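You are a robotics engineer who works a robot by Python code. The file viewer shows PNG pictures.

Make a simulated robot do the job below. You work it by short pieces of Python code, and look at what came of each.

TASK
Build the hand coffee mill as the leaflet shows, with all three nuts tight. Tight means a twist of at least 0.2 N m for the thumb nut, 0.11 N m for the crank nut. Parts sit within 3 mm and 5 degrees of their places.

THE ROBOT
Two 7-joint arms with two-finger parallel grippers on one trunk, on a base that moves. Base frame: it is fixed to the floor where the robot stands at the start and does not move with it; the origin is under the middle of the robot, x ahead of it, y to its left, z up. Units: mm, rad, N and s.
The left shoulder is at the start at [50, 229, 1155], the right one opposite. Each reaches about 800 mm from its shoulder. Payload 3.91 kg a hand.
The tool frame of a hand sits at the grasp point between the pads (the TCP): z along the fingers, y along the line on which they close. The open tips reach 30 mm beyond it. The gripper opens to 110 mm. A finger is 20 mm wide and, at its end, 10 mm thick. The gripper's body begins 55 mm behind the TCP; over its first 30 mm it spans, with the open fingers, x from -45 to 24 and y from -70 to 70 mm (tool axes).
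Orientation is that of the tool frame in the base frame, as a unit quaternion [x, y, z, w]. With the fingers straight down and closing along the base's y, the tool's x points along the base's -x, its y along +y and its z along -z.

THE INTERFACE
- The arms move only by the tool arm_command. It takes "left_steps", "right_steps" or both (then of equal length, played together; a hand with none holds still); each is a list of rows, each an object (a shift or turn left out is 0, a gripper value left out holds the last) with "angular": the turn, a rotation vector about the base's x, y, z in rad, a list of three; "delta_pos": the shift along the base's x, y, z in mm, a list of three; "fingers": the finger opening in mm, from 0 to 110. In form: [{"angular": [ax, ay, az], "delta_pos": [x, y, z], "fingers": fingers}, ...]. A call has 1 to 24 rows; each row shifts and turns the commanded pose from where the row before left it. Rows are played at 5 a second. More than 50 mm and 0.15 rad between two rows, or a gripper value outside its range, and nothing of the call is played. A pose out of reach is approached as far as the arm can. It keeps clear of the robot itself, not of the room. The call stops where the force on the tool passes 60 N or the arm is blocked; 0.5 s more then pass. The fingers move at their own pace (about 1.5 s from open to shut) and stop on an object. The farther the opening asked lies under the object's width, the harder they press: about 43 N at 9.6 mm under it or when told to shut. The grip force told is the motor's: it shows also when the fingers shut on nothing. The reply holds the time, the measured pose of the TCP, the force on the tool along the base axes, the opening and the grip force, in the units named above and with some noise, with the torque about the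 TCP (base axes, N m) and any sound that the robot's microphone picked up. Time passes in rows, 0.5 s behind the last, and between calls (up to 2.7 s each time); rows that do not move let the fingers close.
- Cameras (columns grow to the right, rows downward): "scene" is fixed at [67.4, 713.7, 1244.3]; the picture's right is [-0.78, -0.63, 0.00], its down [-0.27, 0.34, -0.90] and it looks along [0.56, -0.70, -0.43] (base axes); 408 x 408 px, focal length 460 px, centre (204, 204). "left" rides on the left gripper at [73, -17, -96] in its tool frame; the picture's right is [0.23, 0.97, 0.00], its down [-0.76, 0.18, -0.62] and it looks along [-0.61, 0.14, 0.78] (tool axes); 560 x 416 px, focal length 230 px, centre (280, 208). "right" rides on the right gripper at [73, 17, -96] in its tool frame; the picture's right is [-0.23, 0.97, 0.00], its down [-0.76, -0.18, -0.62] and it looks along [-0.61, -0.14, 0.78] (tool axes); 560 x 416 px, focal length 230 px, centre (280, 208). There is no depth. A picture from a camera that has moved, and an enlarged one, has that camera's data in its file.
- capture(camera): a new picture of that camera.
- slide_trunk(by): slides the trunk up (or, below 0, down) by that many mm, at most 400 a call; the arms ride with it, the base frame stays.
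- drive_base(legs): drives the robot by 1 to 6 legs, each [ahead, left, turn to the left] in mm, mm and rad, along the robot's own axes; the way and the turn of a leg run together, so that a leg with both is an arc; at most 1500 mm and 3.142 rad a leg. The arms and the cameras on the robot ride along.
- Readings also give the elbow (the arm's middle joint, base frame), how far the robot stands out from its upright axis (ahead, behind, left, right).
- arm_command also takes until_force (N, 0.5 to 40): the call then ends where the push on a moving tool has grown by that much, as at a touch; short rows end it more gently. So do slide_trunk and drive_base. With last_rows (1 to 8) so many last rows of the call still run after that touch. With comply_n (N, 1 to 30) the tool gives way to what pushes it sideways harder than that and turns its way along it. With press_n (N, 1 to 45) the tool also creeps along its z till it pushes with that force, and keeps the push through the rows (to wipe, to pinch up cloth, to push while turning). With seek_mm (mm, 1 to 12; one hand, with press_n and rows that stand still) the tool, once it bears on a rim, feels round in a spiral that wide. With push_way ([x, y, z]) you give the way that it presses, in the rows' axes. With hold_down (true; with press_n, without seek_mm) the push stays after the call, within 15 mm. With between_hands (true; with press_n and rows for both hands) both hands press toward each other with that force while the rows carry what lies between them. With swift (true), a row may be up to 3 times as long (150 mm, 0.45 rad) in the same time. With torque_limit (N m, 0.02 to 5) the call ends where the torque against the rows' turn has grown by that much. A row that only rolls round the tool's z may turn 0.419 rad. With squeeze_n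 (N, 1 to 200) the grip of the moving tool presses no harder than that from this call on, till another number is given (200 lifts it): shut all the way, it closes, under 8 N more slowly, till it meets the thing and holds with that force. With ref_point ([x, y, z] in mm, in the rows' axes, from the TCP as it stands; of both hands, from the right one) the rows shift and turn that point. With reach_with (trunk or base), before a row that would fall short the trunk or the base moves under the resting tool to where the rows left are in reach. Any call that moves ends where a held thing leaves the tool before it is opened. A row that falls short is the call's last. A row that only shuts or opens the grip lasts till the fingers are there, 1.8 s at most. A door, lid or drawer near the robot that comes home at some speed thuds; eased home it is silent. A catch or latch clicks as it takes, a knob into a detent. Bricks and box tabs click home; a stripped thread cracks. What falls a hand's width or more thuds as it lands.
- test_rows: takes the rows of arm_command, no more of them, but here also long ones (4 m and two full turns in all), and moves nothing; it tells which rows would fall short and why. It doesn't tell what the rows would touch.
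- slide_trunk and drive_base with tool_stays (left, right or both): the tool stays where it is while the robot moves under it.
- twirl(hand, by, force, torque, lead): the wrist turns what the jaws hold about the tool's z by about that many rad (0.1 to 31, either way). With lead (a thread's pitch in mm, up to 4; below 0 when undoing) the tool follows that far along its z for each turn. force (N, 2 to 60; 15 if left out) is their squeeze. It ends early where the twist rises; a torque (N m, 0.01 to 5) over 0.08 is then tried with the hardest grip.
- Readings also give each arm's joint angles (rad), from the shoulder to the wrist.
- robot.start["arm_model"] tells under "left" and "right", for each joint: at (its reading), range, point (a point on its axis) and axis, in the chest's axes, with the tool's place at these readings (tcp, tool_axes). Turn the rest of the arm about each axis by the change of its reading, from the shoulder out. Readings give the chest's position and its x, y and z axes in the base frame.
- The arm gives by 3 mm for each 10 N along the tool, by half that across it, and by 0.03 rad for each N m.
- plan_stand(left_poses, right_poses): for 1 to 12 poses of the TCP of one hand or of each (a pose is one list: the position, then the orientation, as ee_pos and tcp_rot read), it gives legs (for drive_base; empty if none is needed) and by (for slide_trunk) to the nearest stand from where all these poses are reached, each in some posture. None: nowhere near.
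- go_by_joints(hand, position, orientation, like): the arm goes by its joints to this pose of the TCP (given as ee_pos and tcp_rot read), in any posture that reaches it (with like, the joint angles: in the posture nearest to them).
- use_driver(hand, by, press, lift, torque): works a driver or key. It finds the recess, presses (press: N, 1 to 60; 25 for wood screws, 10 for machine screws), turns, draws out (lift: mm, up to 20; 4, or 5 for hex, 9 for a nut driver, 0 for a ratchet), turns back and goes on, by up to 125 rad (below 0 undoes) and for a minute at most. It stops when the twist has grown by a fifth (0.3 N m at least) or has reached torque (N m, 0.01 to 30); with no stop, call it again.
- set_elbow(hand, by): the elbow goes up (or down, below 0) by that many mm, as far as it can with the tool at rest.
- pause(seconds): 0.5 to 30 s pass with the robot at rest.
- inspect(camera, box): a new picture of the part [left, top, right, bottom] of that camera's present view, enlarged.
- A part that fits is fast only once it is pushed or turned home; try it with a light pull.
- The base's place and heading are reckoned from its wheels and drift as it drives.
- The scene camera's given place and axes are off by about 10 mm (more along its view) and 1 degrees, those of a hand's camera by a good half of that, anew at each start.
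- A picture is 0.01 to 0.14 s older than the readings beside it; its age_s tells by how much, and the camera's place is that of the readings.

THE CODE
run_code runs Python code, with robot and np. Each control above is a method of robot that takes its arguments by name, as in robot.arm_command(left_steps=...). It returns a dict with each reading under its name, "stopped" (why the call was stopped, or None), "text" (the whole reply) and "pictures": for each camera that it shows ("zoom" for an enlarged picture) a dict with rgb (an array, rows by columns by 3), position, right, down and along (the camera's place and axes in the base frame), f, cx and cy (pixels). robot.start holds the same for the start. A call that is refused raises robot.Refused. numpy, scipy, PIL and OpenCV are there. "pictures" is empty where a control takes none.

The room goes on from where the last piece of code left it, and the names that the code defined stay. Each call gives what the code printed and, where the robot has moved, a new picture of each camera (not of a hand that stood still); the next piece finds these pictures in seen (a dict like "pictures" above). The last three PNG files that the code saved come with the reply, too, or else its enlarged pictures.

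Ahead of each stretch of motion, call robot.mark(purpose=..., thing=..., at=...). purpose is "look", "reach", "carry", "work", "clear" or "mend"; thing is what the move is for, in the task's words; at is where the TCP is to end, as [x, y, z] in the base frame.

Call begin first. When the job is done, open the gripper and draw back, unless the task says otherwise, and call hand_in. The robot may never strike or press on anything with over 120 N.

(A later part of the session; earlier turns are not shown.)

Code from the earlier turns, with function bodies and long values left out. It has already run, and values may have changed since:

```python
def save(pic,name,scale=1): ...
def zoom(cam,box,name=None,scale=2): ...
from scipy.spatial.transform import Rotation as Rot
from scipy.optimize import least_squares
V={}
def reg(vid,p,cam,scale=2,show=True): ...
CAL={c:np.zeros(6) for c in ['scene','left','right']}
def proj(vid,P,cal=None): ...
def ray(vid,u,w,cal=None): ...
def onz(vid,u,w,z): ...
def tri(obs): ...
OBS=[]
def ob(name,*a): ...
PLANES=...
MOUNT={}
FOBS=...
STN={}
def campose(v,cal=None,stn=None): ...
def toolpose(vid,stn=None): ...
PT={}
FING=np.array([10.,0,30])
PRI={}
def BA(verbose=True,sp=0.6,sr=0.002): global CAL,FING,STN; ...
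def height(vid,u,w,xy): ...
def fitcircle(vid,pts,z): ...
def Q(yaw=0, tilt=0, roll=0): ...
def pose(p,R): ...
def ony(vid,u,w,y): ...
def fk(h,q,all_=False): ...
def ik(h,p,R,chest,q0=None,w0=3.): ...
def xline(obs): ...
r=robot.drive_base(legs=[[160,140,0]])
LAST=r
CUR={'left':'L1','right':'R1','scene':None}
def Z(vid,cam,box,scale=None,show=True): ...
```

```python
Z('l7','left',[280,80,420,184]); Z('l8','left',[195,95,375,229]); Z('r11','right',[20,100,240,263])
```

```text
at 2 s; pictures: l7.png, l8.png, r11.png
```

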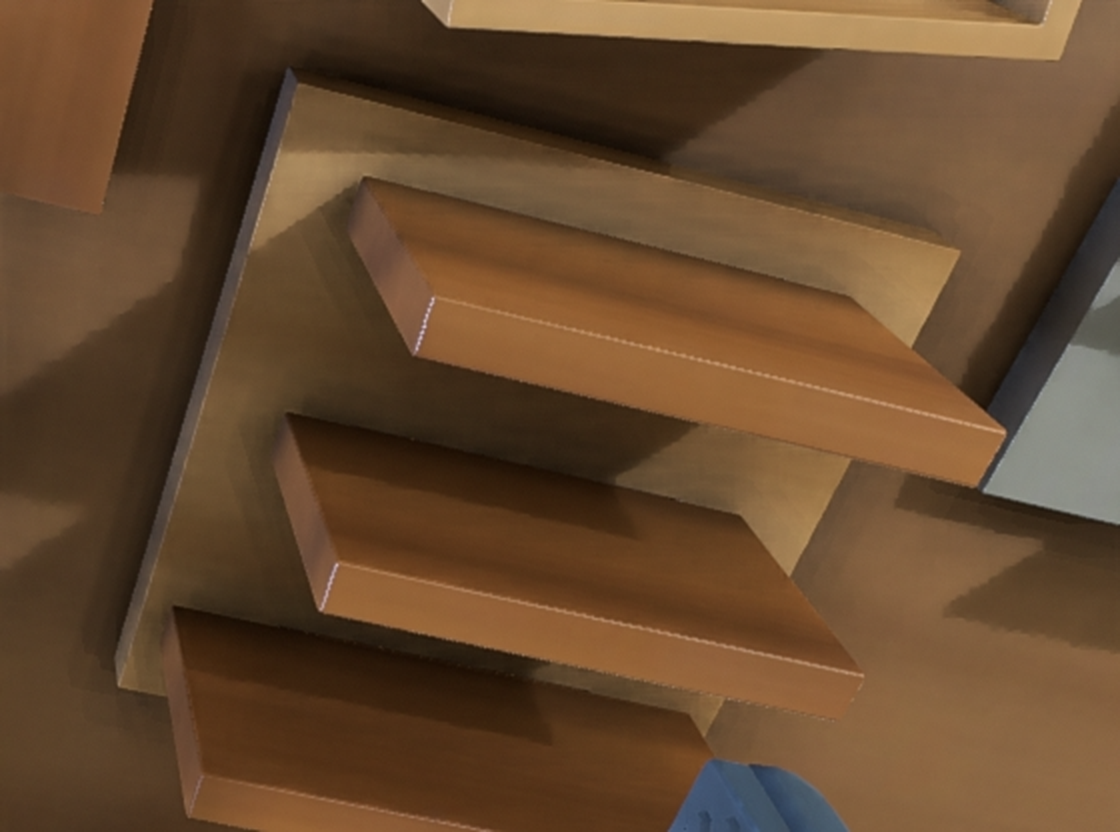

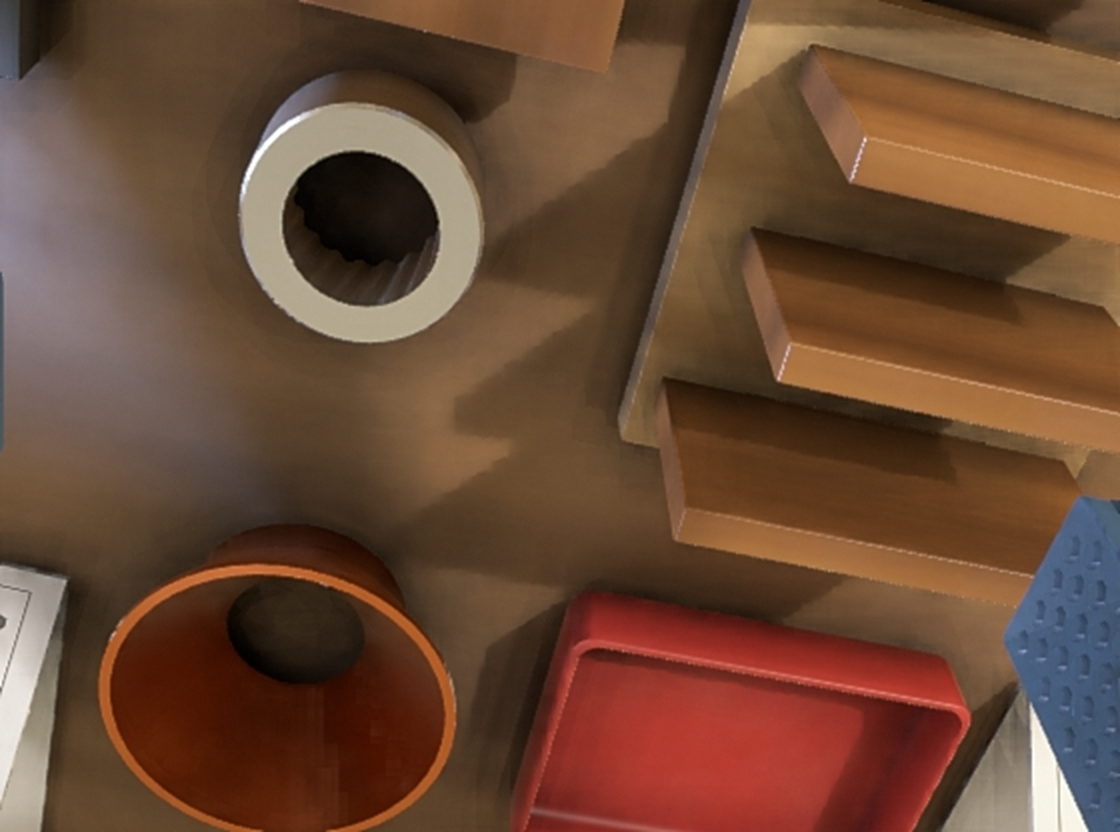

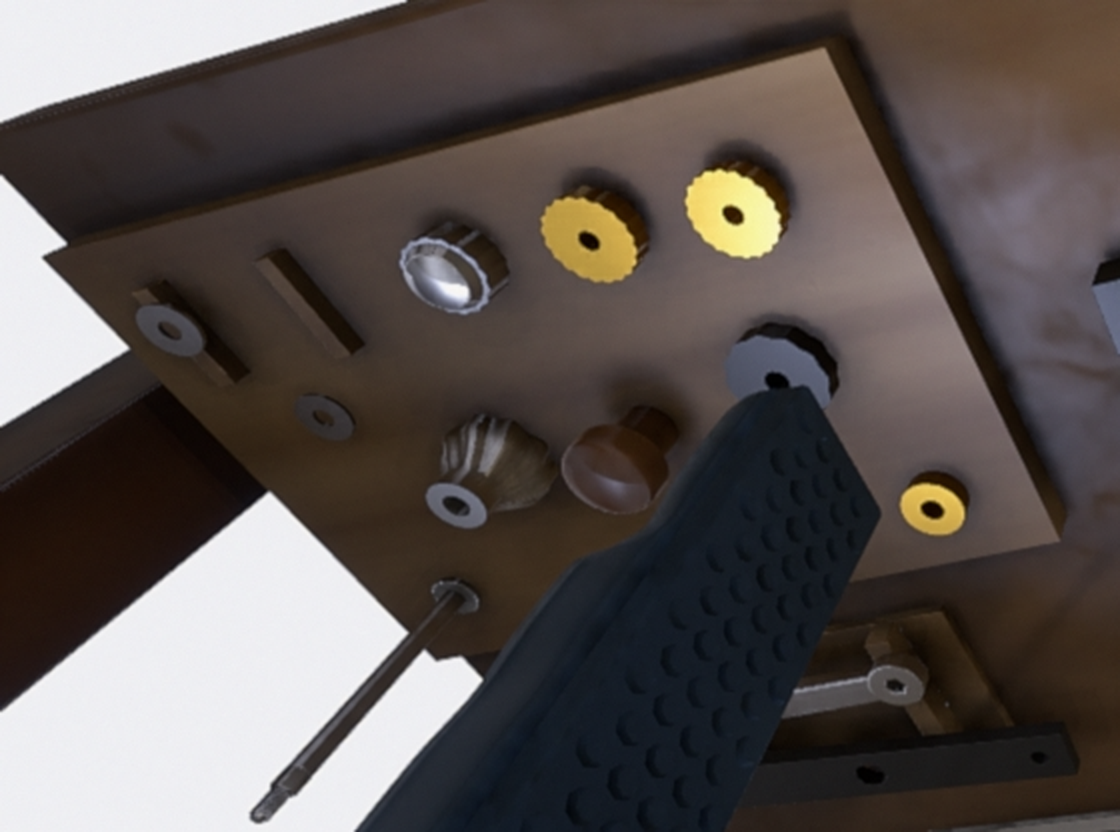

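```python
ob('sLfi',('l5',828,28),('r10',714,243)); ob('sLfo',('l5',876,40),('r10',757,233)); ob('sLbi',('l5',861,414),('r10',747,501)); ob('sLbo',('l5',902,421),('r10',787,494))
ob('sRbo',('l5',360,297),('r10',325,587)); ob('sRbi',('l5',406,308),('r10',359,581)); ob('sRfo',('r10',245,350)); ob('sRfi',('r10',284,341))
ob('sBli',('l5',806,464),('r10',696,561)); ob('sBlo',('l5',809,505),('r10',699,589)); ob('sBri',('r10',428,614)); ob('sBro',('r10',434,640))
ob('bBR',('l5',253,432),('r10',238,710)); ob('bBL',('l5',1051,602)); ob('bFR',('r10',67,286)); ob('bFL',('r10',910,86))
ob('rodLtop',('l5',490,417),('s5',142,575))
ob('dC',('l6',293,73)); ob('dhB',('l6',248,405)); ob('dBR',('l6',40,404),); ob('dBL',('l6',432,498),('l7',102,214),('l8',608,71))
ob('ring',('l6',247,614),('l8',361,227)); ob('wBL',('l6',991,407),('l7',1059,60)); ob('wBR',('l6',635,389),('l7',447,27),('s3',268,279))
ob('w1FR',('l7',434,296),('l6',625,547),('l8',865,137),('s4',841,254)); ob('w1BR',('l7',414,355),('l6',615,581),('l8',850,183),('s4',811,240))
ob('w1FL',('l7',1006,431),('l6',961,625),('s4',451,455)); ob('w1BL',('l7',977,487),('s4',419,439))
ob('w2FR',('l7',338,563),('l8',790,343),('s4',697,189)); ob('w2BR',('l7',321,611),('l8',778,381),('s4',669,176))
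ob('w2FL',('l7',864,675),('s4',302,375)); ob('w2BL',('l7',840,720),('s4',275,360))
ob('w3FR',('l7',202,774),('l8',687,508),('s4',597,110)); ob('w3BR',('l7',189,817),('l8',677,541),('s4',570,98))
ob('w3FL',('s4',122,322)); ob('w3BL',('s4',96,309))
PT['w3FL']=np.array([657.,390,883]);PT['w3BL']=np.array([666.,390,883])
ob('rackFL',('l7',960,251),('s4',466,825)); ob('rackBR',('l7',118,686),('l8',621,440)); ob('rackFR',('l7',297,83))
PT['rackBR']=np.array([677.,260,814]);PT['rackFR']=np.array([554.,260,814])
PLANES['walls']=['w1FR','w1BR','w1FL','w1BL','w2FR','w2BR','w2FL','w2BL','w3FR','w3BR','w3FL','w3BL']; PLANES['rack']=['rackFL','rackBR','rackFR']; PLANES['drwb']=['wBL','wBR']
ob('tFL',('r11',825,47)); ob('tBL',('r11',1059,541)); ob('tFR',('r11',43,257)); ob('tBR',('r11',438,659))
ob('nutA',('r11',733,214)); ob('nutB',('r11',589,240)); ob('bushA',('r11',932,509)); ob('cone',('r11',456,505)); ob('wash1',('r11',324,416))
ob('wash2',('r11',170,330),('s11',665,236),('s2',877,427)); ob('wash1',('s11',299,250),('s8',874,793)); ob('cone',('s8',608,676))
ob('shaftTop',('r11',258,816),('s8',537,75)); ob('crankH',('r11',896,685),('s7',596,523)); ob('brC',('r11',871,774),('s7',466,407)); ob('brL',('r11',1039,757),('s7',197,519))
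G0=np.zeros(3); GST={'L0','R0'}
def BA(verbose=True,sp=0.7,sr=0.0025,thr=3.0):
    global CAL,STN,FING,G0
    names=sorted({o[0] for o in OBS}); cams=['scene','left','right']
    sts=sorted({V[o[1]]['st'] for o in OBS if V[o[1]].get('st')})
    x0=[CAL[c] for c in cams]+[STN.get(s,np.zeros(6)) for s in sts]+[G0,FING]
    for n in names:
        if n not in PT:
            o=[q[1:] for q in OBS if q[0]==n]
            PT[n]=tri(o)[0] if len({V[q[0]].get('st') for q in o})>1 else onz(*o[0],850)
        x0.append(PT[n])
    x0=np.concatenate(x0); ns=len(sts); off=18+6*ns+6; idx={n:i for i,n in enumerate(names)}
    byv={}
    for o in OBS: byv.setdefault(o[1],[]).append(o)
    byv={k:(os_,[idx[o[0]] for o in os_],np.array([o[2:] for o in os_],float)) for k,os_ in byv.items()}
    def un(x):
        return {c:x[6*i:6*i+6] for i,c in enumerate(cams)},{s:x[18+6*i:24+6*i] for i,s in enumerate(sts)},x[off-6:off-3],x[off-3:off],x[off:].reshape(-1,3)
    def pj(vid,P,cal,stn):
        v=V[vid]; c,R=campose(v,cal,stn); q=(P-c)@R
        return np.stack([(q[...,0]/q[...,2]*v['f']+v['cx'])*v['s'],(q[...,1]/q[...,2]*v['f']+v['cy'])*v['s']],-1)
    spos={s:next(np.array(v['position']) for v in V.values() if v.get('st')==s) for s in sts}
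    def res(x,rep=False):
        cal,stn,g,fg,P=un(x); r=[]
        for vid,(os_,ii,uv) in byv.items():
            e=pj(vid,P[ii],cal,stn)-uv
            r.append(e.ravel()/1.2)
            if rep:
                for o,q in zip(os_,e):
                    if np.linalg.norm(q)>thr: print('  big',o,q)
        for vt,vc,sx,sy,w,u,vv in FOBS:
            p,R=toolpose(vt,stn); e=pj(vc,p+R@np.array([fg[0]*sx,(w/2+fg[1])*sy,fg[2]]),cal,stn)-[u,vv]
            r.append(e/2.5)
            if rep and np.linalg.norm(e)>4: print('  fing',vc,sx,sy,e)
        for g_,ns_ in PLANES.items():
            z=P[[idx[n] for n in ns_ if n in idx],2]; r.append((z-z.mean())/0.1)
        for n,(p,s) in PRI.items(): r.append((P[idx[n]]-p)/s)
        r.append(cal['scene']/np.array([10,10,20,.017,.017,.017]))
        for h in ('left','right'): r.append(cal[h]/np.array([5,5,8,.011,.011,.011]))
        for s in sts:
            m=np.array([g[0]-g[2]*spos[s][1],g[1]+g[2]*spos[s][0],0,0,0,g[2]]) if s in GST else 0
            r.append((stn[s]-m)/np.array([sp]*3+[sr]*3))
        r.append(g/[5,5,.005]); r.append((fg-[10,0,30])/[0.7,0.5,0.5])
        return np.concatenate(r)
    sol=least_squares(res,x0,loss='soft_l1',f_scale=2,x_scale='jac',max_nfev=25)
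    cal,stn,G0,fg,P=un(sol.x); CAL=cal; STN.update(stn); FING=fg
    for n in names: PT[n]=P[idx[n]]
    cov=np.linalg.pinv(sol.jac.T@sol.jac); sd=np.sqrt(np.diag(cov))
    if verbose:
        print('cost',sol.cost,len(sol.fun),len(x0)); res(sol.x,True)
        for i,c in enumerate(cams): print(c,cal[c][:3],np.degrees(cal[c][3:]),'sd',sd[6*i:6*i+3],np.degrees(sd[6*i+3:6*i+6]))
        for s in sts: print(s,stn[s][:3],stn[s][3:]*1000)
        print('finger',fg,'G0',G0*[1,1,1000])
    return {n:sd[off+3*idx[n]:off+3*idx[n]+3] for n in names}
import time; t0=time.time(); sd=BA(); print(time.time()-t0)
for n in sorted(PT): print(n,PT[n],sd[n])
```

```text
cost 72.53558516457684 514 234
scene [-0.55 -2.77 -0.37] [-0.63 -0.02 -0.19] sd [1.71 1.18 2.63] [0.06 0.12 0.07]
left [-2.43  3.96 -4.02] [-0.12  0.06  0.34] sd [0.38 0.5  0.76] [0.14 0.13 0.1 ]
right [ 4.52  2.68 10.76] [ 0.06 -0.16  0.11] sd [0.38 0.48 0.79] [0.14 0.13 0.07]
L0 [2.08 3.54 0.12] [ 1.14 -1.45 -0.48]
L1 [-0.03 -0.33  0.32] [ 0.11  1.16 -0.38]
R0 [2.3  3.11 0.44] [-0.31 -1.21  0.28]
R1 [-0.02  0.27 -1.09] [-0.3   1.62  1.19]
finger [ 9.68  0.59 30.03] G0 [2.16 3.22 0.27]
6.4728453159332275
bBL [618.76 103.72 818.41] [0.97 0.73 1.18]
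bBR [621.78 -85.72 818.4 ] [1.05 1.02 1.18]
bFL [487.36 101.52 818.42] [0.76 0.68 1.18]
bFR [490.28 -87.58 818.37] [0.84 0.92 1.17]
bFRlow [490.22 -87.52 800.85] [0.88 0.93 1.26]
brC [ 682.79 -258.41  823.55] [1.62 1.89 1.37]
brL [ 687.17 -182.98  824.29] [1.46 1.53 1.3 ]
bushA [ 556.33 -171.32  823.51] [1.05 1.18 1.22]
bushB [ 556.52 -221.3   823.51] [1.11 1.33 1.22]
cone [ 505.84 -313.08  844.27] [1.19 1.66 1.21]
crankH [ 633.21 -222.31  825.  ] [1.37 1.61 1.3 ]
dBL [583.03 237.25 832.21] [0.93 0.81 1.15]
dBR [583.68 121.66 832.24] [0.91 0.74 1.15]
dC [495.62 178.89 832.3 ] [0.78 0.68 1.15]
dFL [407.8  236.43 832.15] [0.82 0.77 1.15]
dFLlow [407.82 236.43 822.65] [0.84 0.8  1.2 ]
dFR [408.05 120.73 832.23] [0.77 0.66 1.14]
dhB [570.67 179.08 832.25] [0.89 0.74 1.15]
dhF [420.55 178.81 832.3 ] [0.78 0.69 1.15]
nutA [ 440.92 -179.96  826.8 ] [0.96 1.16 1.2 ]
nutB [ 438.29 -226.33  826.79] [1.02 1.3  1.2 ]
rackBR [682.4  268.45 812.23] [1.25 0.97 1.25]
rackFL [558.27 399.45 812.23] [1.07 1.22 1.25]
rackFR [558.84 267.98 812.23] [0.94 0.87 1.25]
ring [632.23 187.98 828.57] [1.04 0.78 1.26]
rodLtop [553.17  83.15 993.7 ] [0.71 0.72 0.91]
sBli [599.73  44.05 818.42] [0.93 0.76 1.18]
sBlo [608.84  43.97 818.42] [0.94 0.76 1.18]
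sBri [600.77 -27.12 818.43] [0.97 0.86 1.18]
sBro [609.69 -27.26 818.42] [0.99 0.87 1.18]
sLbi [584.61  58.75 818.39] [0.88 0.72 1.18]
sLbo [584.41  67.9  818.42] [0.88 0.72 1.18]
sLfi [513.44  57.78 818.44] [0.78 0.68 1.18]
sLfo [513.08  67.17 818.46] [0.78 0.68 1.18]
sRbi [586.16 -42.31 818.42] [0.93 0.87 1.18]
sRbo [586.12 -51.44 818.43] [0.94 0.89 1.18]
sRfi [514.82 -43.11 818.45] [0.84 0.83 1.18]
sRfo [515.18 -52.53 818.41] [0.84 0.85 1.18]
shaftTop [ 556.48 -370.16  924.3 ] [1.55 2.46 1.2 ]
tBL [ 586.39 -136.56  814.1 ] [1.09 1.11 1.24]
tBR [ 586.3  -405.48  814.12] [1.47 2.05 1.24]
tFL [ 406.35 -136.47  814.15] [0.92 1.04 1.24]
tFR [ 407.67 -406.57  814.11] [1.32 2.06 1.24]
w1BL [579.88 383.54 882.28] [1.01 1.16 1.05]
w1BR [580.26 284.99 882.29] [0.9  0.88 1.05]
w1FL [570.46 383.17 882.27] [0.99 1.15 1.05]
w1FR [571.12 284.72 882.26] [0.88 0.88 1.05]
w2BL [624.8  383.51 882.29] [1.1  1.19 1.05]
w2BR [625.01 285.06 882.3 ] [1.   0.92 1.05]
w2FL [615.85 383.37 882.26] [1.09 1.19 1.05]
w2FR [615.97 284.9  882.28] [0.97 0.91 1.05]
w3BL [669.67 394.22 882.28] [1.33 1.27 1.05]
w3BR [670.19 274.93 882.32] [1.11 0.94 1.05]
w3FL [661.13 393.89 882.28] [1.3  1.26 1.05]
w3FR [660.88 274.7  882.3 ] [1.08 0.93 1.05]
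wBL [521.86 374.71 856.17] [0.96 1.12 1.13]
wBR [538.86 279.62 856.17] [0.87 0.86 1.13]
wFL [425.12 358.   866.17] [0.95 1.06 1.12]
wFR [442.85 262.04 866.18] [0.85 0.84 1.12]
wash1 [ 477.   -362.04  816.06] [1.27 1.88 1.31]
wash2 [ 435.5  -377.4   823.69] [1.29 2.21 1.37]
wheel [ 496.24 -197.85  824.27] [1.03 1.24 1.24]
at 2 s; pictures: none, as the robot has not moved
```

```python
from scipy.spatial.transform import Slerp
from scipy.ndimage import gaussian_filter1d
A=lambda *a: np.array(a,float)
CMD={'left':[A(570.4,217.3,1072.8),Rot.from_quat([-0.0007,1,-0.0005,0.0005])],'right':[A(411.5,1.4,1070),Rot.from_quat([0,1,0.0003,0.0003])]}
FG={'left':110.,'right':110.}
NST=[1]
def plan(h,wps,v=36,w=0.125,rnd=12,n=None,ease=True):
    # wps: list of (p,R or None,fingers or None); returns dense->rows
    P=[CMD[h][0]];Rs=[CMD[h][1]];F=[FG[h]]
    for wp in wps:
        wp=tuple(wp)+(None,)*(3-len(wp))
        P.append(P[-1] if wp[0] is None else np.array(wp[0],float)); Rs.append(Rs[-1] if wp[1] is None else wp[1]); F.append(F[-1] if wp[2] is None else wp[2])
    P=np.array(P); vs=v if hasattr(v,'__len__') else [v]*len(wps)
    d=[max(np.linalg.norm(P[i+1]-P[i])/vs[i],(Rs[i+1]*Rs[i].inv()).magnitude()/w,abs(F[i+1]-F[i])/16 if ease else 0,1e-3) for i in range(len(wps))]
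    S=np.r_[0,np.cumsum(d)]; T=S[-1]
    N=n or int(np.ceil(T+(1.6 if ease else 0)))
    t=np.arange(N+1)/N
    if ease and N>2:
        a=min(0.5,1.6/N); vm=1/(1-a)
        t=np.where(t<a,vm*t*t/(2*a),np.where(t>1-a,1-vm*(1-t)**2/(2*a),vm*(t-a/2)))
    s=np.clip(t*T,0,T)
    ss=np.linspace(0,T,600); D=np.stack([np.interp(ss,S,P[:,k]) for k in range(3)],1)
    if len(wps)>1 and rnd:
        sig=rnd/max(vs)/(T/599); pad=int(4*sig)+2
        if pad<590:
            E=np.vstack([2*D[0]-D[pad:0:-1],D,2*D[-1]-D[-2:-pad-2:-1]]); D=gaussian_filter1d(E,sig,axis=0)[pad:-pad]
    Pp=np.stack([np.interp(s,ss,D[:,k]) for k in range(3)],1); Pp[0]=P[0];Pp[-1]=P[-1]
    Rr=Slerp(S,Rot.concatenate(Rs))(s); Ff=np.interp(s,S,F)
    rows=[]
    for i in range(N):
        row={'delta_pos':(Pp[i+1]-Pp[i]).tolist(),'angular':(Rr[i+1]*Rr[i].inv()).as_rotvec().tolist()}
        if np.ptp(F)>0 and abs(Ff[i+1]-Ff[i])>1e-6: row['fingers']=float(Ff[i+1])
        rows.append(row)
    return rows,(P[-1],Rs[-1],F[-1])
def meas(r,h): return np.array(r[h+'_ee_pos'],float),Rot.from_quat(r[h+'_tcp_rot'])
def rep(r,hs):
    global LAST; LAST=r
    for h in hs:
        p,R=meas(r,h)
        print(h,'p',p,'dp',p-CMD[h][0],'dR',(R*CMD[h][1].inv()).as_rotvec()*1000,'F',r[h+'_contact_force'],'M',r[h+'_moment'],'w',r[h+'_grip_width'],'g',r[h+'_grasp_force'],'\n   q',np.array(r[h+'_joint angles']),'el',r[h+'_elbow'])
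    known=('t:','left_','right_','trunk travel','robot x','stands out','chest')
    ex=[l for l in r['text'].split('\n') if not l.startswith(known)]
    print('t',r['t'],'stopped',r['stopped'],'chest',r.get('chest position'),ex)
def newst(hs):
    NST[0]+=1
    for h in hs: CUR[h]=h[0].upper()+str(NST[0])
def go(left=None,right=None,test=True,pk={},hold=0,**kw):
    sp={h:w for h,w in (('left',left),('right',right)) if w is not None}
    pl={h:plan(h,w,**pk) for h,w in sp.items()}
    N=max(len(p[0]) for p in pl.values())
    pl={h:(pl[h] if len(pl[h][0])==N else plan(h,sp[h],**dict(pk,n=N))) for h in sp}
    rows={h+'_steps':pl[h][0]+[{}]*hold for h in sp}
    assert N+hold<=24,N
    if test:
        t=robot.test_rows(**rows)['text']
        if test=='only' or 'short' in t and 'no row' not in t.lower() and 'none' not in t.lower(): print('TEST',N,t); return None
    r=robot.arm_command(**rows,**kw)
    for h in sp: CMD[h]=[pl[h][1][0].copy(),pl[h][1][1]]; FG[h]=pl[h][1][2]
    newst(sp); rep(r,sp); return r
go(left=[([665.5,334.4,965],Q(90),34)],test='only')
```

```text
TEST 15 every row is in reach
at 2 s; pictures: scene
```

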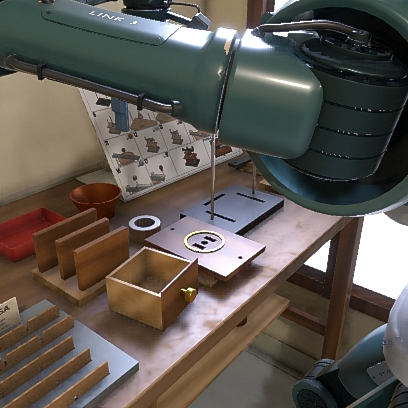

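```python
def go(left=None,right=None,test=True,pk={},hold=0,**kw):
    sp={h:w for h,w in (('left',left),('right',right)) if w is not None}
    pl={h:plan(h,w,**pk) for h,w in sp.items()}
    N=max(len(p[0]) for p in pl.values())
    pl={h:(pl[h] if len(pl[h][0])==N else plan(h,sp[h],**dict(pk,n=N))) for h in sp}
    rows={h+'_steps':pl[h][0]+[{'delta_pos':[0,0,0]}]*hold for h in sp}
    assert N+hold<=24,N
    if test:
        t=robot.test_rows(**rows)['text']
        if test=='only' or 'every row is in reach' not in t:
            print('TEST',N,t)
            if test=='only': return None
            raise RuntimeError('rows fall short')
    r=robot.arm_command(**rows,**kw)
    for h in sp: CMD[h]=[pl[h][1][0].copy(),pl[h][1][1]]; FG[h]=pl[h][1][2]
    newst(sp); rep(r,sp); return r
robot.mark(purpose='reach',thing='back wall',at=[665.5,334.4,892])
r=go(left=[([660,328,975],Q(85),40),([665.5,334.4,935],Q(90),34)])
Z('l9','left',[130,30,430,253])
print(toolpose('l9')[0]-CMD['left'][0],(Rot.from_matrix(toolpose('l9')[1])*CMD['left'][1].inv()).as_rotvec()*1000)
for n in PLANES['walls']: print(n,proj('l9',PT[n]))
```

```text
left p [666.2 335.8 935.2] dp [0.7 1.4 0.2] dR [-2.83 -2.83 -1.41] F [0.5, 0.6, -0.3] M [0.02, 0.03, 0.01] w 33.3 g 0.0 
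   q [ 1.58  0.69 -1.68  1.58 -1.56  1.47 -0.69] el [459.2, 555.6, 1152.0]
t 6.1 stopped None chest [159.2, 144.8, 1152.1] ["left joints allow a turn about the tool's z of: [2.269, -3.665]"]
[ 0.43  2.24 -0.73] [ 0.23 -2.53 -1.13]
w1FR [1172.89  312.52]
w1BR [1125.42  301.86]
w1FL [909.08 723.23]
w1BL [872.63 718.02]
w2FR [935.75 251.32]
w2BR [885.07 239.2 ]
w2FL [731.92 692.43]
w2BL [695.59 686.52]
w3FR [697.54 108.81]
w3BR [637.88  94.19]
w3FL [534.68 693.33]
w3BL [498.74 688.27]
at 6 s; pictures: scene, left, l9.png
```

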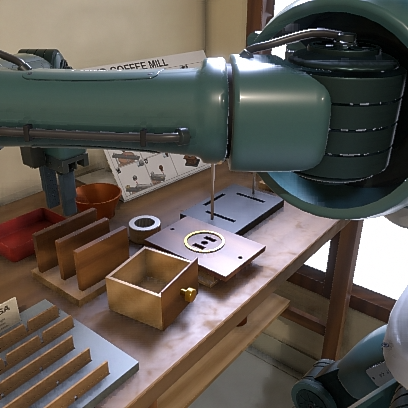

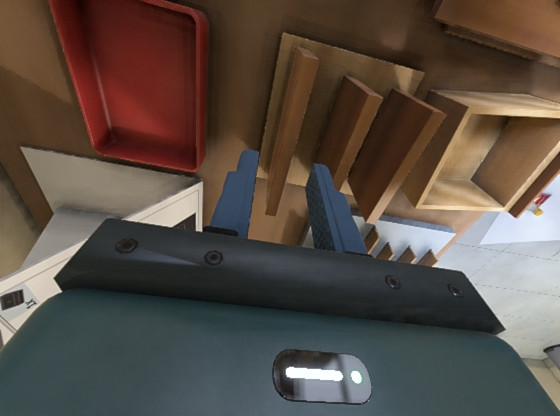

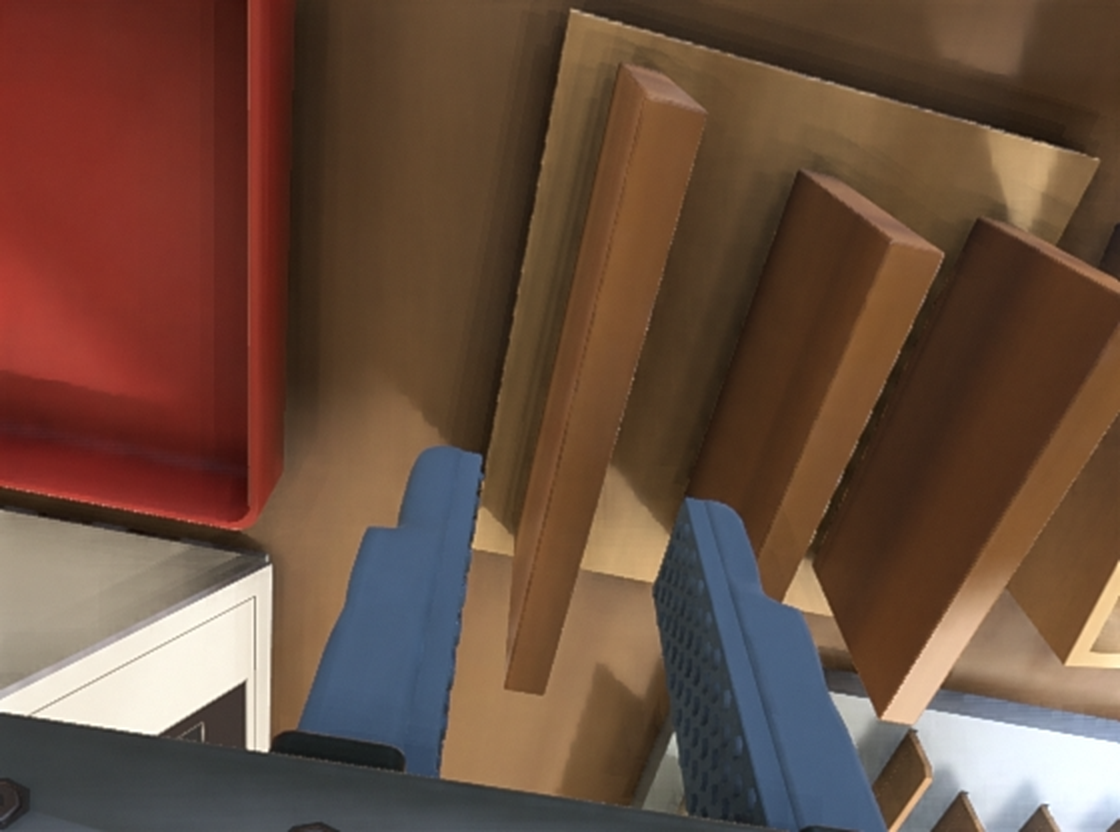

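```python
for h,sg in (('left',-1),('right',1)): MOUNT[h]=(A(72.5,sg*17,-95.5),MOUNT[h][1])
def obs(vid,**k):
    for n,(u,w) in k.items(): OBS.append((n,vid,u,w))
obs('l9',w3FR=(707,112),w3BR=(645,98),w3FL=(545,695),w3BL=(504,689),w2FR=(944,256),w2BR=(892,243),w1BL=(883,720),w1FL=(915,725),rackBR=(571,9),rackFR=(1099,158))
FOBS+=[('l9','l9',1,-1,33.5,482,455),('l9','l9',1,1,33.5,686,496),('l9','l9',-1,1,33.5,652,593)]
sd=BA()
def tp(vid):
    p,R=toolpose(vid); return p,Rot.from_matrix(R)
p,R=tp('l9'); print('true-cmd',p-CMD['left'][0],(R*CMD['left'][1].inv()).as_rotvec()*1000)
for k in '123':
    W=np.array([PT['w'+k+s] for s in ('FR','BR','FL','BL')]); d=W[2:].mean(0)-W[:2].mean(0); print(k,W.mean(0),np.degrees(np.arctan2(d[1],d[0])),np.linalg.norm(d))
Z('l9b','left',[130,30,430,253])
```

```text
cost 82.11028647108469 546 240
  big ('w1BL', 'l9', 883, 720) [-3.06 -0.58]
scene [ 0.39 -3.05  0.1 ] [-0.6  -0.04 -0.2 ] sd [1.45 1.05 1.82] [0.06 0.1  0.06]
left [-2.32  3.82 -4.86] [-0.15  0.05  0.35] sd [0.33 0.44 0.64] [0.11 0.11 0.09]
right [4.43 2.64 9.83] [ 0.06 -0.16  0.1 ] sd [0.38 0.47 0.65] [0.13 0.13 0.07]
L0 [2.15 3.46 0.19] [ 0.99 -0.97  0.19]
L1 [-0.35 -0.33  0.3 ] [-0.44  1.19  0.29]
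L2 [ 0.27  0.09 -0.02] [ 0.13  0.02 -1.58]
R0 [2.58 3.05 0.45] [-0.38 -1.24  0.68]
R1 [ 0.03  0.18 -1.15] [-0.46  1.51  1.58]
finger [ 9.71  0.69 30.03] G0 [2.32 3.03 0.76]
true-cmd [ 0.8   1.87 -0.24] [ 0.36 -2.52 -2.71]
1 [574.4  333.74 883.21] 90.38142646820869 98.33982080435642
2 [619.35 333.91 883.21] 90.14590971464546 98.21907757447416
3 [664.34 334.05 883.22] 90.16580930883859 119.00353967748156
at 6 s; pictures: l9b.png
```

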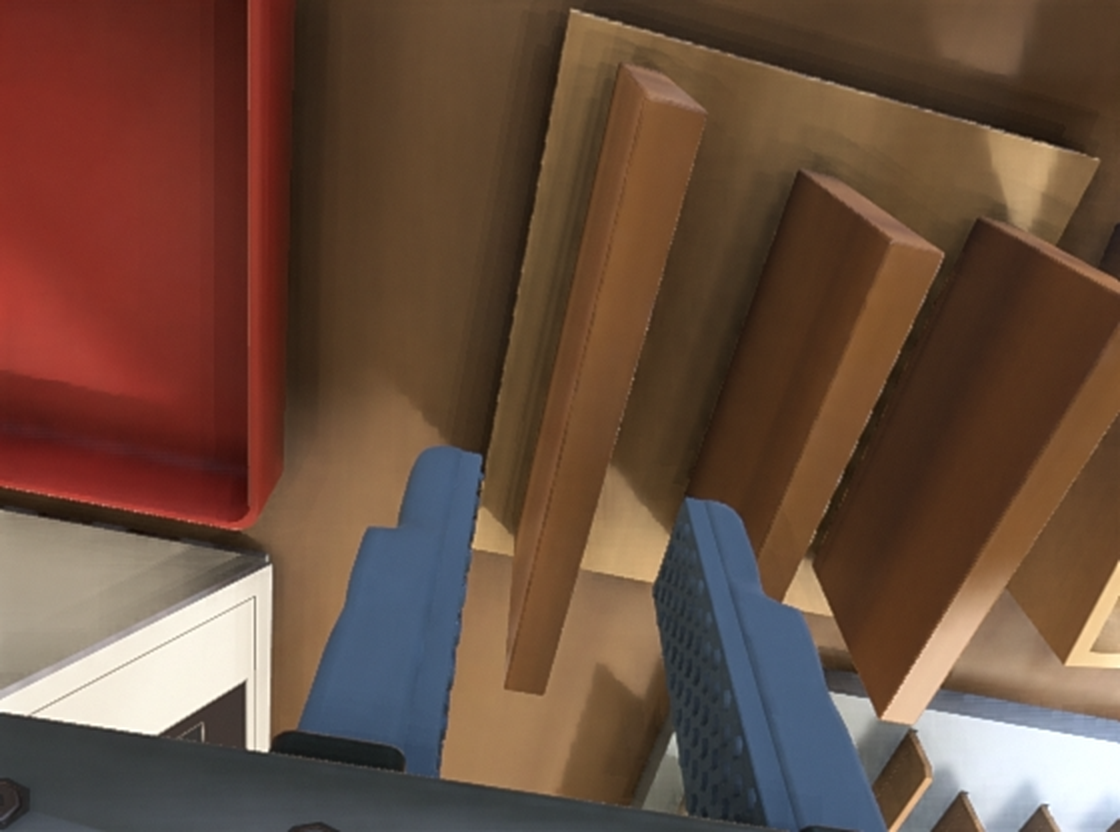

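```python
def sync(h,vid):
    p,R=tp(vid); print('sync',p-CMD[h][0],(R*CMD[h][1].inv()).as_rotvec()*1000); CMD[h]=[p,R]
def go(left=None,right=None,test=True,pk={},hold=0,grip=None,**kw):
    sp={h:w for h,w in (('left',left),('right',right)) if w is not None}
    pl={h:plan(h,w,**pk) for h,w in sp.items()}
    N=max(len(p[0]) for p in pl.values())
    pl={h:(pl[h] if len(pl[h][0])==N else plan(h,sp[h],**dict(pk,n=N))) for h in sp}
    rows={h+'_steps':pl[h][0]+[{'delta_pos':[0,0,0]}]*hold for h in sp}
    if grip is not None:
        if not isinstance(grip,dict): grip={h:grip for h in sp}
        for h in sp: rows[h+'_steps']=rows[h+'_steps']+[{'fingers':float(grip[h])} if h in grip else {'delta_pos':[0,0,0]}]
    assert N+hold<=24,N
    if test:
        t=robot.test_rows(**rows)['text']
        if test=='only' or 'every row is in reach' not in t:
            print('TEST',N,t)
            if test=='only': return None
            raise RuntimeError('rows fall short')
    r=robot.arm_command(**rows,**kw)
    for h in sp:
        CMD[h]=[pl[h][1][0].copy(),pl[h][1][1]]; FG[h]=pl[h][1][2]
        if grip is not None and h in grip: FG[h]=float(grip[h])
    newst(sp); rep(r,sp); return r
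def fing(h,w,**kw):
    r=robot.arm_command(**{h+'_steps':[{'fingers':float(w)}]},**kw); FG[h]=float(w); newst([h]); rep(r,[h]); return r
sync('left','l9')
r=go(left=[([664.3,334.05,892],Q(90.15),24)],pk=dict(v=16),hold=1,grip=0)
Z('l10','left',[130,0,430,253])
```

```text
sync [ 0.8   1.87 -0.24] [ 0.36 -2.52 -2.71]
left p [663.3 332.2 893. ] dp [-1.   -1.85  1.  ] dR [-0.   -0.    3.04] F [-0.1, -0.3, 0.1] M [0.0, 0.03, 0.02] w 9.0 g 42.9 
   q [ 1.51  0.68 -1.7   1.56 -1.62  1.4  -0.67] el [463.5, 550.5, 1135.8]
t 7.8 stopped None chest [159.2, 144.8, 1152.1] ["left joints allow a turn about the tool's z of: [2.269, -3.665]"]
at 8 s; pictures: scene, left, l10.png
```

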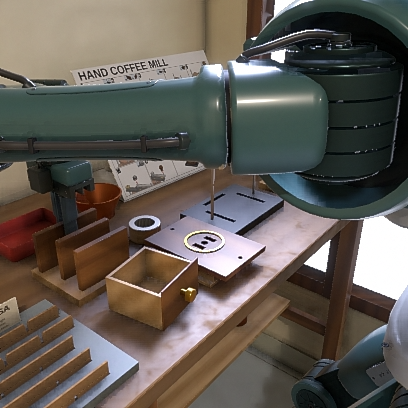

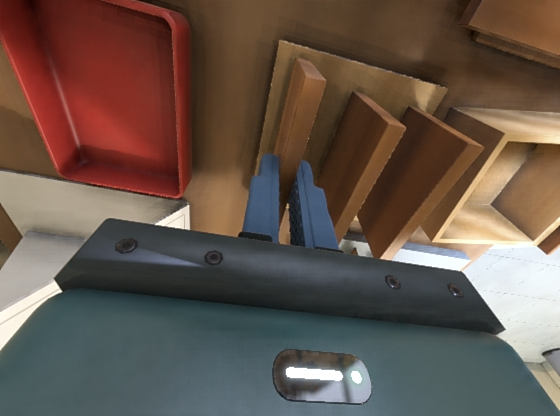

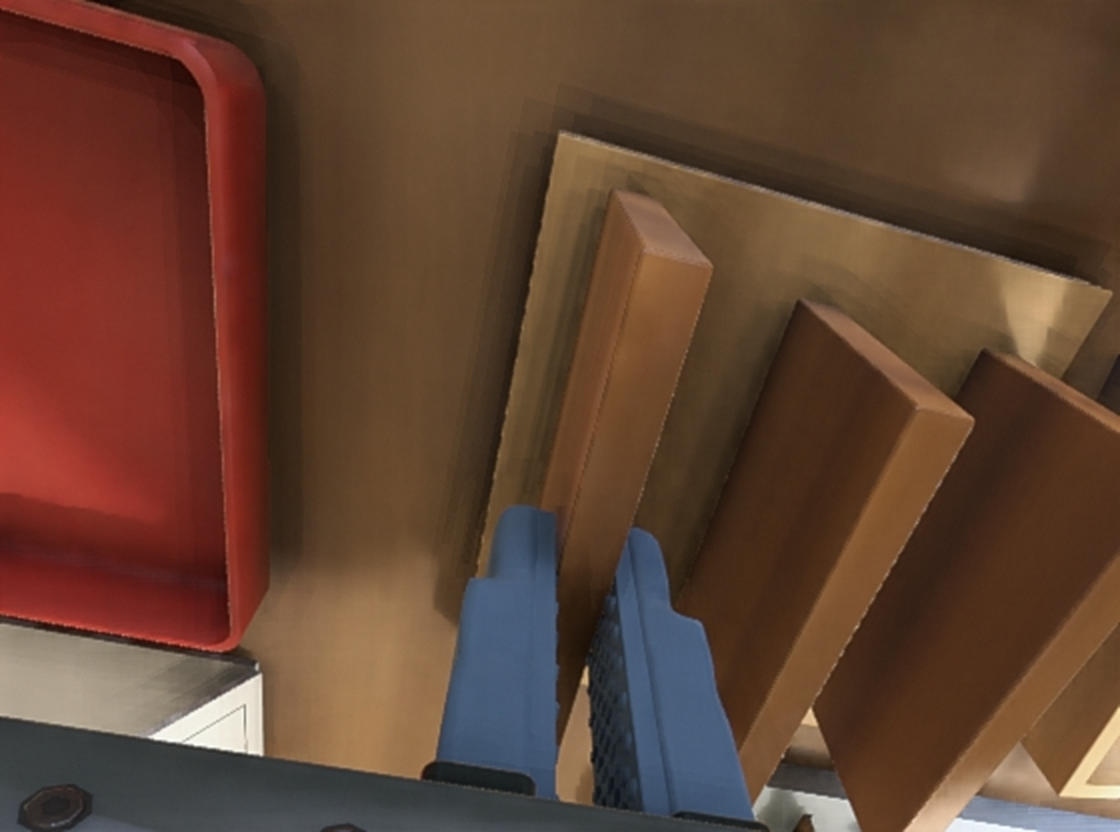

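```python
def loc(vid,add=True,sp=0.8,sr=0.003,**k):
    st=V[vid]['st']
    if add: obs(vid,**k); O=[o for o in OBS if V[o[1]]['st']==st and o[0] in PT]
    else: O=[(n,vid,u,w) for n,(u,w) in k.items()]
    def f(x):
        STN[st]=x; return np.r_[np.concatenate([(proj(o[1],PT[o[0]])-o[2:])/1.5 for o in O]),x/np.array([sp]*3+[sr]*3)]
    s=least_squares(f,np.zeros(6),x_scale='jac'); e=f(s.x)[:-6].reshape(-1,2)*1.5
    print('loc',s.x[:3],s.x[3:]*1000,'res',{o[0]:np.round(q,1).tolist() for o,q in zip(O,e) if np.linalg.norm(q)>2.5})
    h=V[vid]['cam']; p,R=tp(vid); print(' tool',p,'vs cmd',p-CMD[h][0],(R*CMD[h][1].inv()).as_rotvec()*1000); return p,R
p,R=loc('l10',rackBR=(561,130),rackFR=(1112,290),w2FR=(974,421),w2BR=(918,405))
for n,uv in (('w3FR',(714,265)),('w3BR',(642,251))): print(n,proj('l10',PT[n]),onz('l10',*uv,883.2),PT[n])
print(onz('l10',613,189,PT['rackBR'][2]),PT['rackBR'])
print(PT['sBli'],PT['sBlo'],PT['sBri'],PT['sBro'])
```

```text
Traceback (most recent call last):
  File "code28", line 10, in <module>
    p,R=loc('l10',rackBR=(561,130),rackFR=(1112,290),w2FR=(974,421),w2BR=(918,405))
        ~~~^^^^^^^^^^^^^^^^^^^^^^^^^^^^^^^^^^^^^^^^^^^^^^^^^^^^^^^^^^^^^^^^^^^^^^^^
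  File "code28", line 3, in loc
    if add: obs(vid,**k); O=[o for o in OBS if V[o[1]]['st']==st and o[0] in PT]
                                               ~~~~~~~^^^^^^
KeyError: 'st'
at 8 s; pictures: none, as the robot has not moved
```

```python
for v in V.values(): v.setdefault('st',{'scene':None,'left':'L0','right':'R0'}[v['cam']])
def obs(vid,**k):
    global OBS
    OBS=[o for o in OBS if not (o[1]==vid and o[0] in k)]
    for n,(u,w) in k.items(): OBS.append((n,vid,u,w))
p,R=loc('l10',rackBR=(561,130),rackFR=(1112,290),w2FR=(974,421),w2BR=(918,405))
for n,uv in (('w3FR',(714,265)),('w3BR',(642,251))): print(n,proj('l10',PT[n]),onz('l10',*uv,883.2),PT[n])
print(onz('l10',613,189,PT['rackBR'][2]),PT['rackBR'])
print(PT['sBli'],PT['sBlo'],PT['sBri'],PT['sBro'])
```

```text
loc [-0.38  0.56  0.35] [1.57 0.39 1.66] res {}
 tool [664.35 332.68 893.2 ] vs cmd [ 0.05 -1.37  1.2 ] [ 3.46 -0.11  4.  ]
w3FR [713.07 264.86] [659.64 274.39 883.2 ] [659.78 274.4  883.24]
w3BR [643.15 248.43] [669.31 275.01 883.2 ] [669.25 274.7  883.23]
[668.97 274.99 813.06] [681.47 268.15 813.06]
[598.92  44.01 819.46] [608.02  43.93 819.47] [600.   -27.08 819.48] [608.91 -27.22 819.47]
at 8 s; pictures: none, as the robot has not moved
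```

```python
sync('left','l10')
Rw=CMD['left'][1]
HELD={'off':Rw.inv().apply(A(664.34,334.05,813.06)-CMD['left'][0]),'R':Rw.inv()*Rot.from_euler('z',90.17,degrees=True)}
def for_held(P,yaw):
    R=Rot.from_euler('z',yaw,degrees=True)*HELD['R'].inv(); return np.array(P)-R.apply(HELD['off']),R
SB=np.mean([PT[n] for n in ('sBli','sBlo','sBri','sBro')],0); print(SB)
pt,Rt=for_held(SB,90.82); print(pt)
robot.mark(purpose='carry',thing='back wall',at=pt.tolist())
c=CMD['left'][0]
r=go(left=[(c+[0,0,28],),(c+[0,-25,55],),([650,110,968],Rt),([612,14,958],),(pt+[0,0,19],)],pk=dict(v=[18,30,42,36,18],rnd=10))
Z('l11','left',[150,0,430,230]); newst(['right']); Z('r12','right',[240,150,360,239])
```

```text
sync [ 0.05 -1.37  1.2 ] [ 3.46 -0.11  4.  ]
[603.96   8.41 819.47]
[603.99   7.03 899.61]
left p [601.7   8.8 918.1] dp [-2.29  1.77 -0.51] dR [-2.06  1.49 -0.99] F [0.3, 0.1, 0.3] M [-0.03, -0.01, -0.01] w 8.9 g 43.1 
   q [ 1.52 -0.2  -1.67  1.12 -1.58  1.47 -0.23] el [508.8, 291.6, 1137.8]
t 11.3 stopped None chest [159.3, 143.0, 1156.4] ["left joints allow a turn about the tool's z of: [2.618, -3.142]"]
at 11 s; pictures: scene, left, l11.png, r12.png
```

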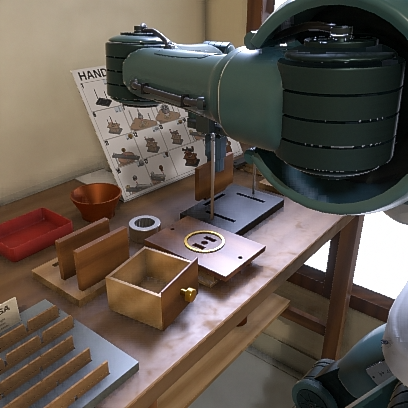

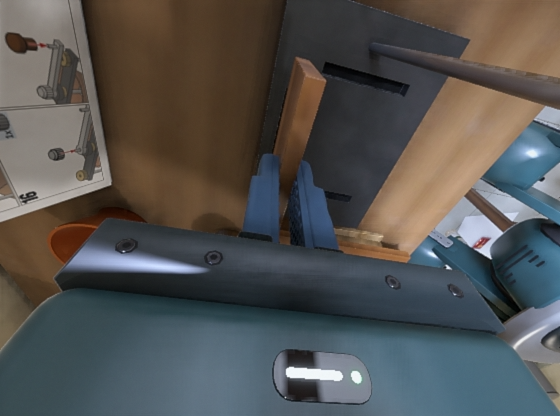

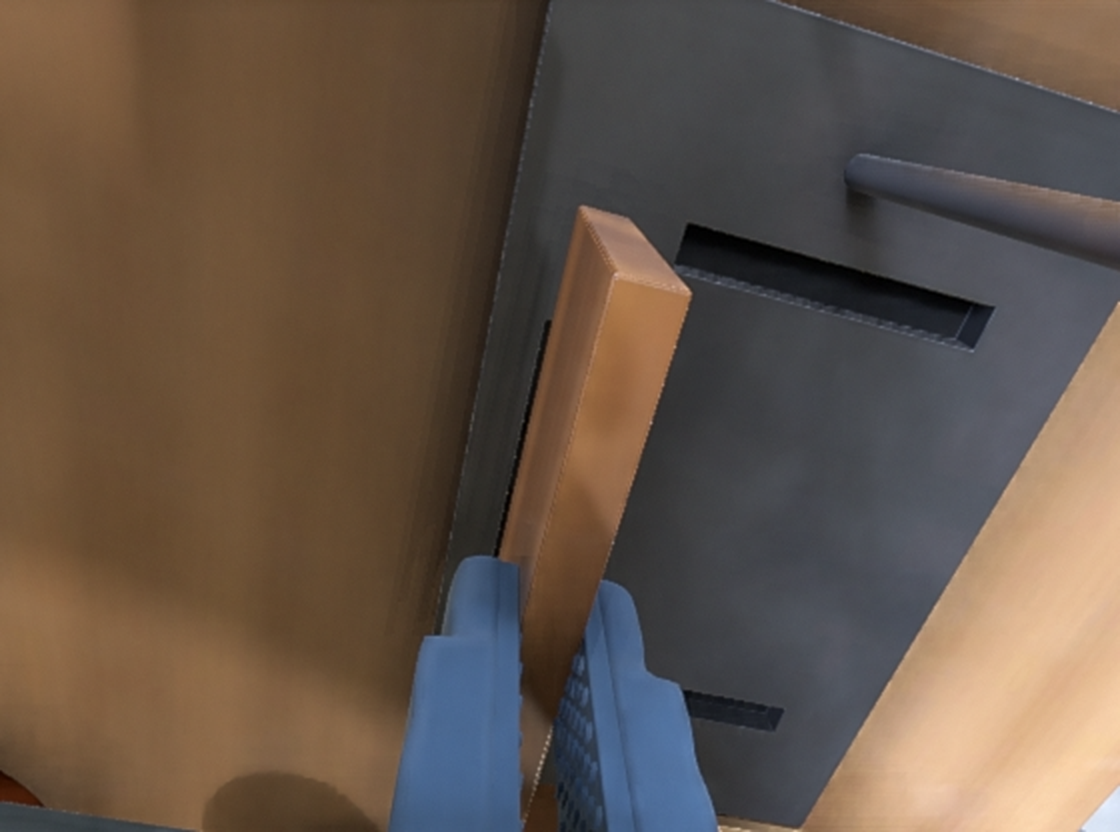

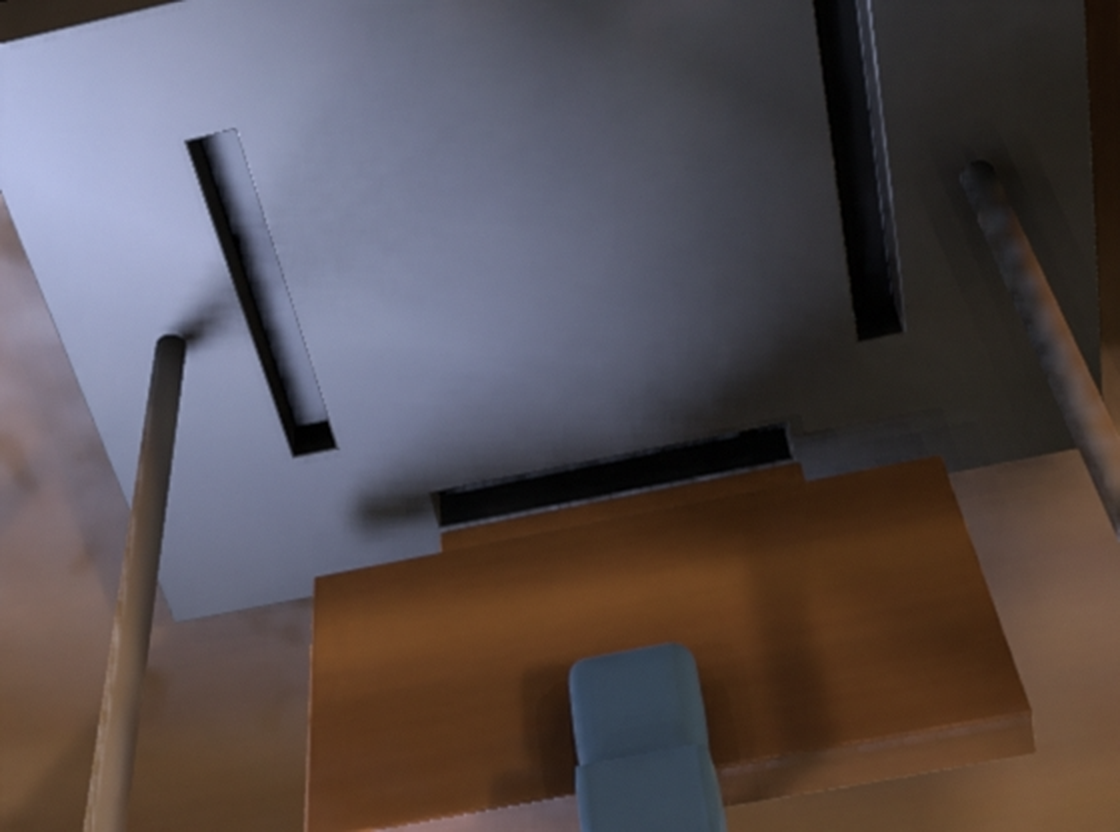

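```python
obs('l11',sRbo=(688,223),sRfo=(996,306),sRfi=(974,351),sRbi=(675,266),sBro=(546,320),sLfi=(784,708),sLfo=(776,731))
obs('r12',sRfo=(185,141),sRfi=(236,128),sRbo=(292,457),sRbi=(339,449),sLbi=(857,341),sLbo=(904,333),sBri=(431,492),sBli=(788,422),sBro=(440,529),sBlo=(793,461),bBR=(174,620),bBL=(1079,449))
sd=BA()
p,R=tp('l11'); print('tool',p,p-CMD['left'][0],(R*CMD['left'][1].inv()).as_rotvec()*1000)
print('held centre',p+R.apply(HELD['off']),(R*HELD['R']).as_euler('xyz',degrees=True))
SB=np.mean([PT[n] for n in ('sBli','sBlo','sBri','sBro')],0); print('slot',SB)
print(tri([('l11',628,216),('r12',315,577)]))
def onpl(vid,u,w,P0,n):
    c,d=ray(vid,u,w); return c+d*np.dot(np.array(P0)-c,n)/np.dot(d,n)
C=p+R.apply(HELD['off']); nrm=(R*HELD['R']).apply([0,1,0])
for uv in ((315,577),(944,457),(1031,711),(442,533),(801,463),(442,552),(805,480)): print(uv,onpl('r12',*uv,C+4.5*nrm,nrm))
for uv in ((582,205),(628,216)): print(onz('l11',*uv,C[2]))
for uv in ((616,275),(692,294)): print(onz('l11',*uv,C[2]+70.15))
for n in ('sBli','sBlo','sBri','sBro'): print(n,PT[n])
```

```text
cost 145.3060847474975 610 258
  big ('bBL', 'l1', 925, 809) [-3.36  1.18]
  big ('w1BL', 'l9', 883, 720) [-3.08 -0.59]
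  big ('sRbi', 'l11', 675, 266) [-2.23  3.55]
  big ('bBL', 'r12', 1079, 449) [21.15 -2.82]
  fing l3 -1 1 [ 0.18 -4.06]
scene [-0.67 -3.16  0.13] [-0.62  0.05 -0.16] sd [1.28 1.   1.46] [0.05 0.09 0.06]
left [-2.25  3.8  -4.97] [-0.18  0.01  0.39] sd [0.31 0.42 0.61] [0.1  0.1  0.09]
right [4.39 2.92 9.77] [ 0.17 -0.15  0.1 ] sd [0.34 0.45 0.63] [0.12 0.12 0.07]
L0 [1.91 3.63 0.08] [ 1.08 -0.28 -0.54]
L1 [-0.45 -0.41  0.1 ] [-0.5   1.49 -0.75]
L2 [ 0.3  -0.17 -0.16] [-0.57 -0.03 -2.36]
L3 [-0.35  0.3   0.22] [0.89 0.32 1.06]
L4 [1.03 0.02 0.47] [ 1.05 -0.94 -1.31]
R0 [2.07 3.31 0.36] [-0.33 -2.06 -0.77]
R1 [-0.22  0.23 -1.11] [-0.22  1.09 -0.03]
R5 [-0.18 -0.04 -0.17] [-0.13  2.44  1.78]
finger [ 9.71  0.72 30.03] G0 [ 1.98  3.49 -0.22]
tool [603.16   7.63 919.25] [-0.83  0.59  0.64] [-0.85 -0.41 -3.93]
held centre [603.17   8.93 839.11] [-0.02  0.05 90.6 ]
slot [603.45   8.37 819.37]
(array([599.68, -50.57, 839.03]), [0.32808317500808837, 0.328083175008123])
(315, 577) [599.28 -50.11 839.68]
(944, 457) [598.03  69.89 839.37]
(1031, 711) [598.01  69.57 908.12]
(442, 533) [599.02 -24.89 833.52]
(801, 463) [598.3   44.51 833.03]
(442, 552) [599.02 -25.02 839.38]
(805, 480) [598.3   44.43 838.39]
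[608.33 -50.52 839.11]
[599.59 -50.89 839.11]
[608.3  -50.19 909.26]
[598.87 -50.43 909.26]
sBli [598.4   43.93 819.36]
sBlo [607.62  43.81 819.37]
sBri [599.34 -27.1  819.37]
sBro [608.45 -27.14 819.38]
at 11 s; pictures: none, as the robot has not moved
```

```python
OBS=[o for o in OBS if not (o[0]=='bBL' and o[1]=='r12')]
sync('left','l11')
c,R=CMD['left']
Rn=Rot.from_euler('z',0.2,degrees=True)*R
r=go(left=[(c+[0.25,-0.9,-7],Rn),(c+[0.25,-0.9,-23],)],pk=dict(v=5,rnd=0),until_force=7)
Z('r13','right',[240,150,360,239])
```

```text
sync [-0.83  0.59  0.64] [-0.85 -0.41 -3.93]
left p [601.6   6.9 898.8] dp [-1.81  0.17  2.55] dR [ 0.23 -2.32 -1.98] F [1.0, 2.3, 1.1] M [0.08, -0.12, -0.06] w 8.9 g 42.5 
   q [ 1.49 -0.21 -1.7   1.1  -1.6   1.44 -0.24] el [510.4, 289.8, 1130.6]
t 13.4 stopped stopped in row 7 (left hand): the force on the tool changed by as much as was asked; the commanded pose now lies on the row's line, as far along as the tool got chest [159.2, 143.2, 1156.3] ["left joints allow a turn about the tool's z of: [2.618, -3.142]", "stopped in row 7 (left hand): the force on the tool changed by as much as was asked; the commanded pose now lies on the row's line, as far along as the tool got"]
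at 13 s; pictures: scene, left, r13.png
```

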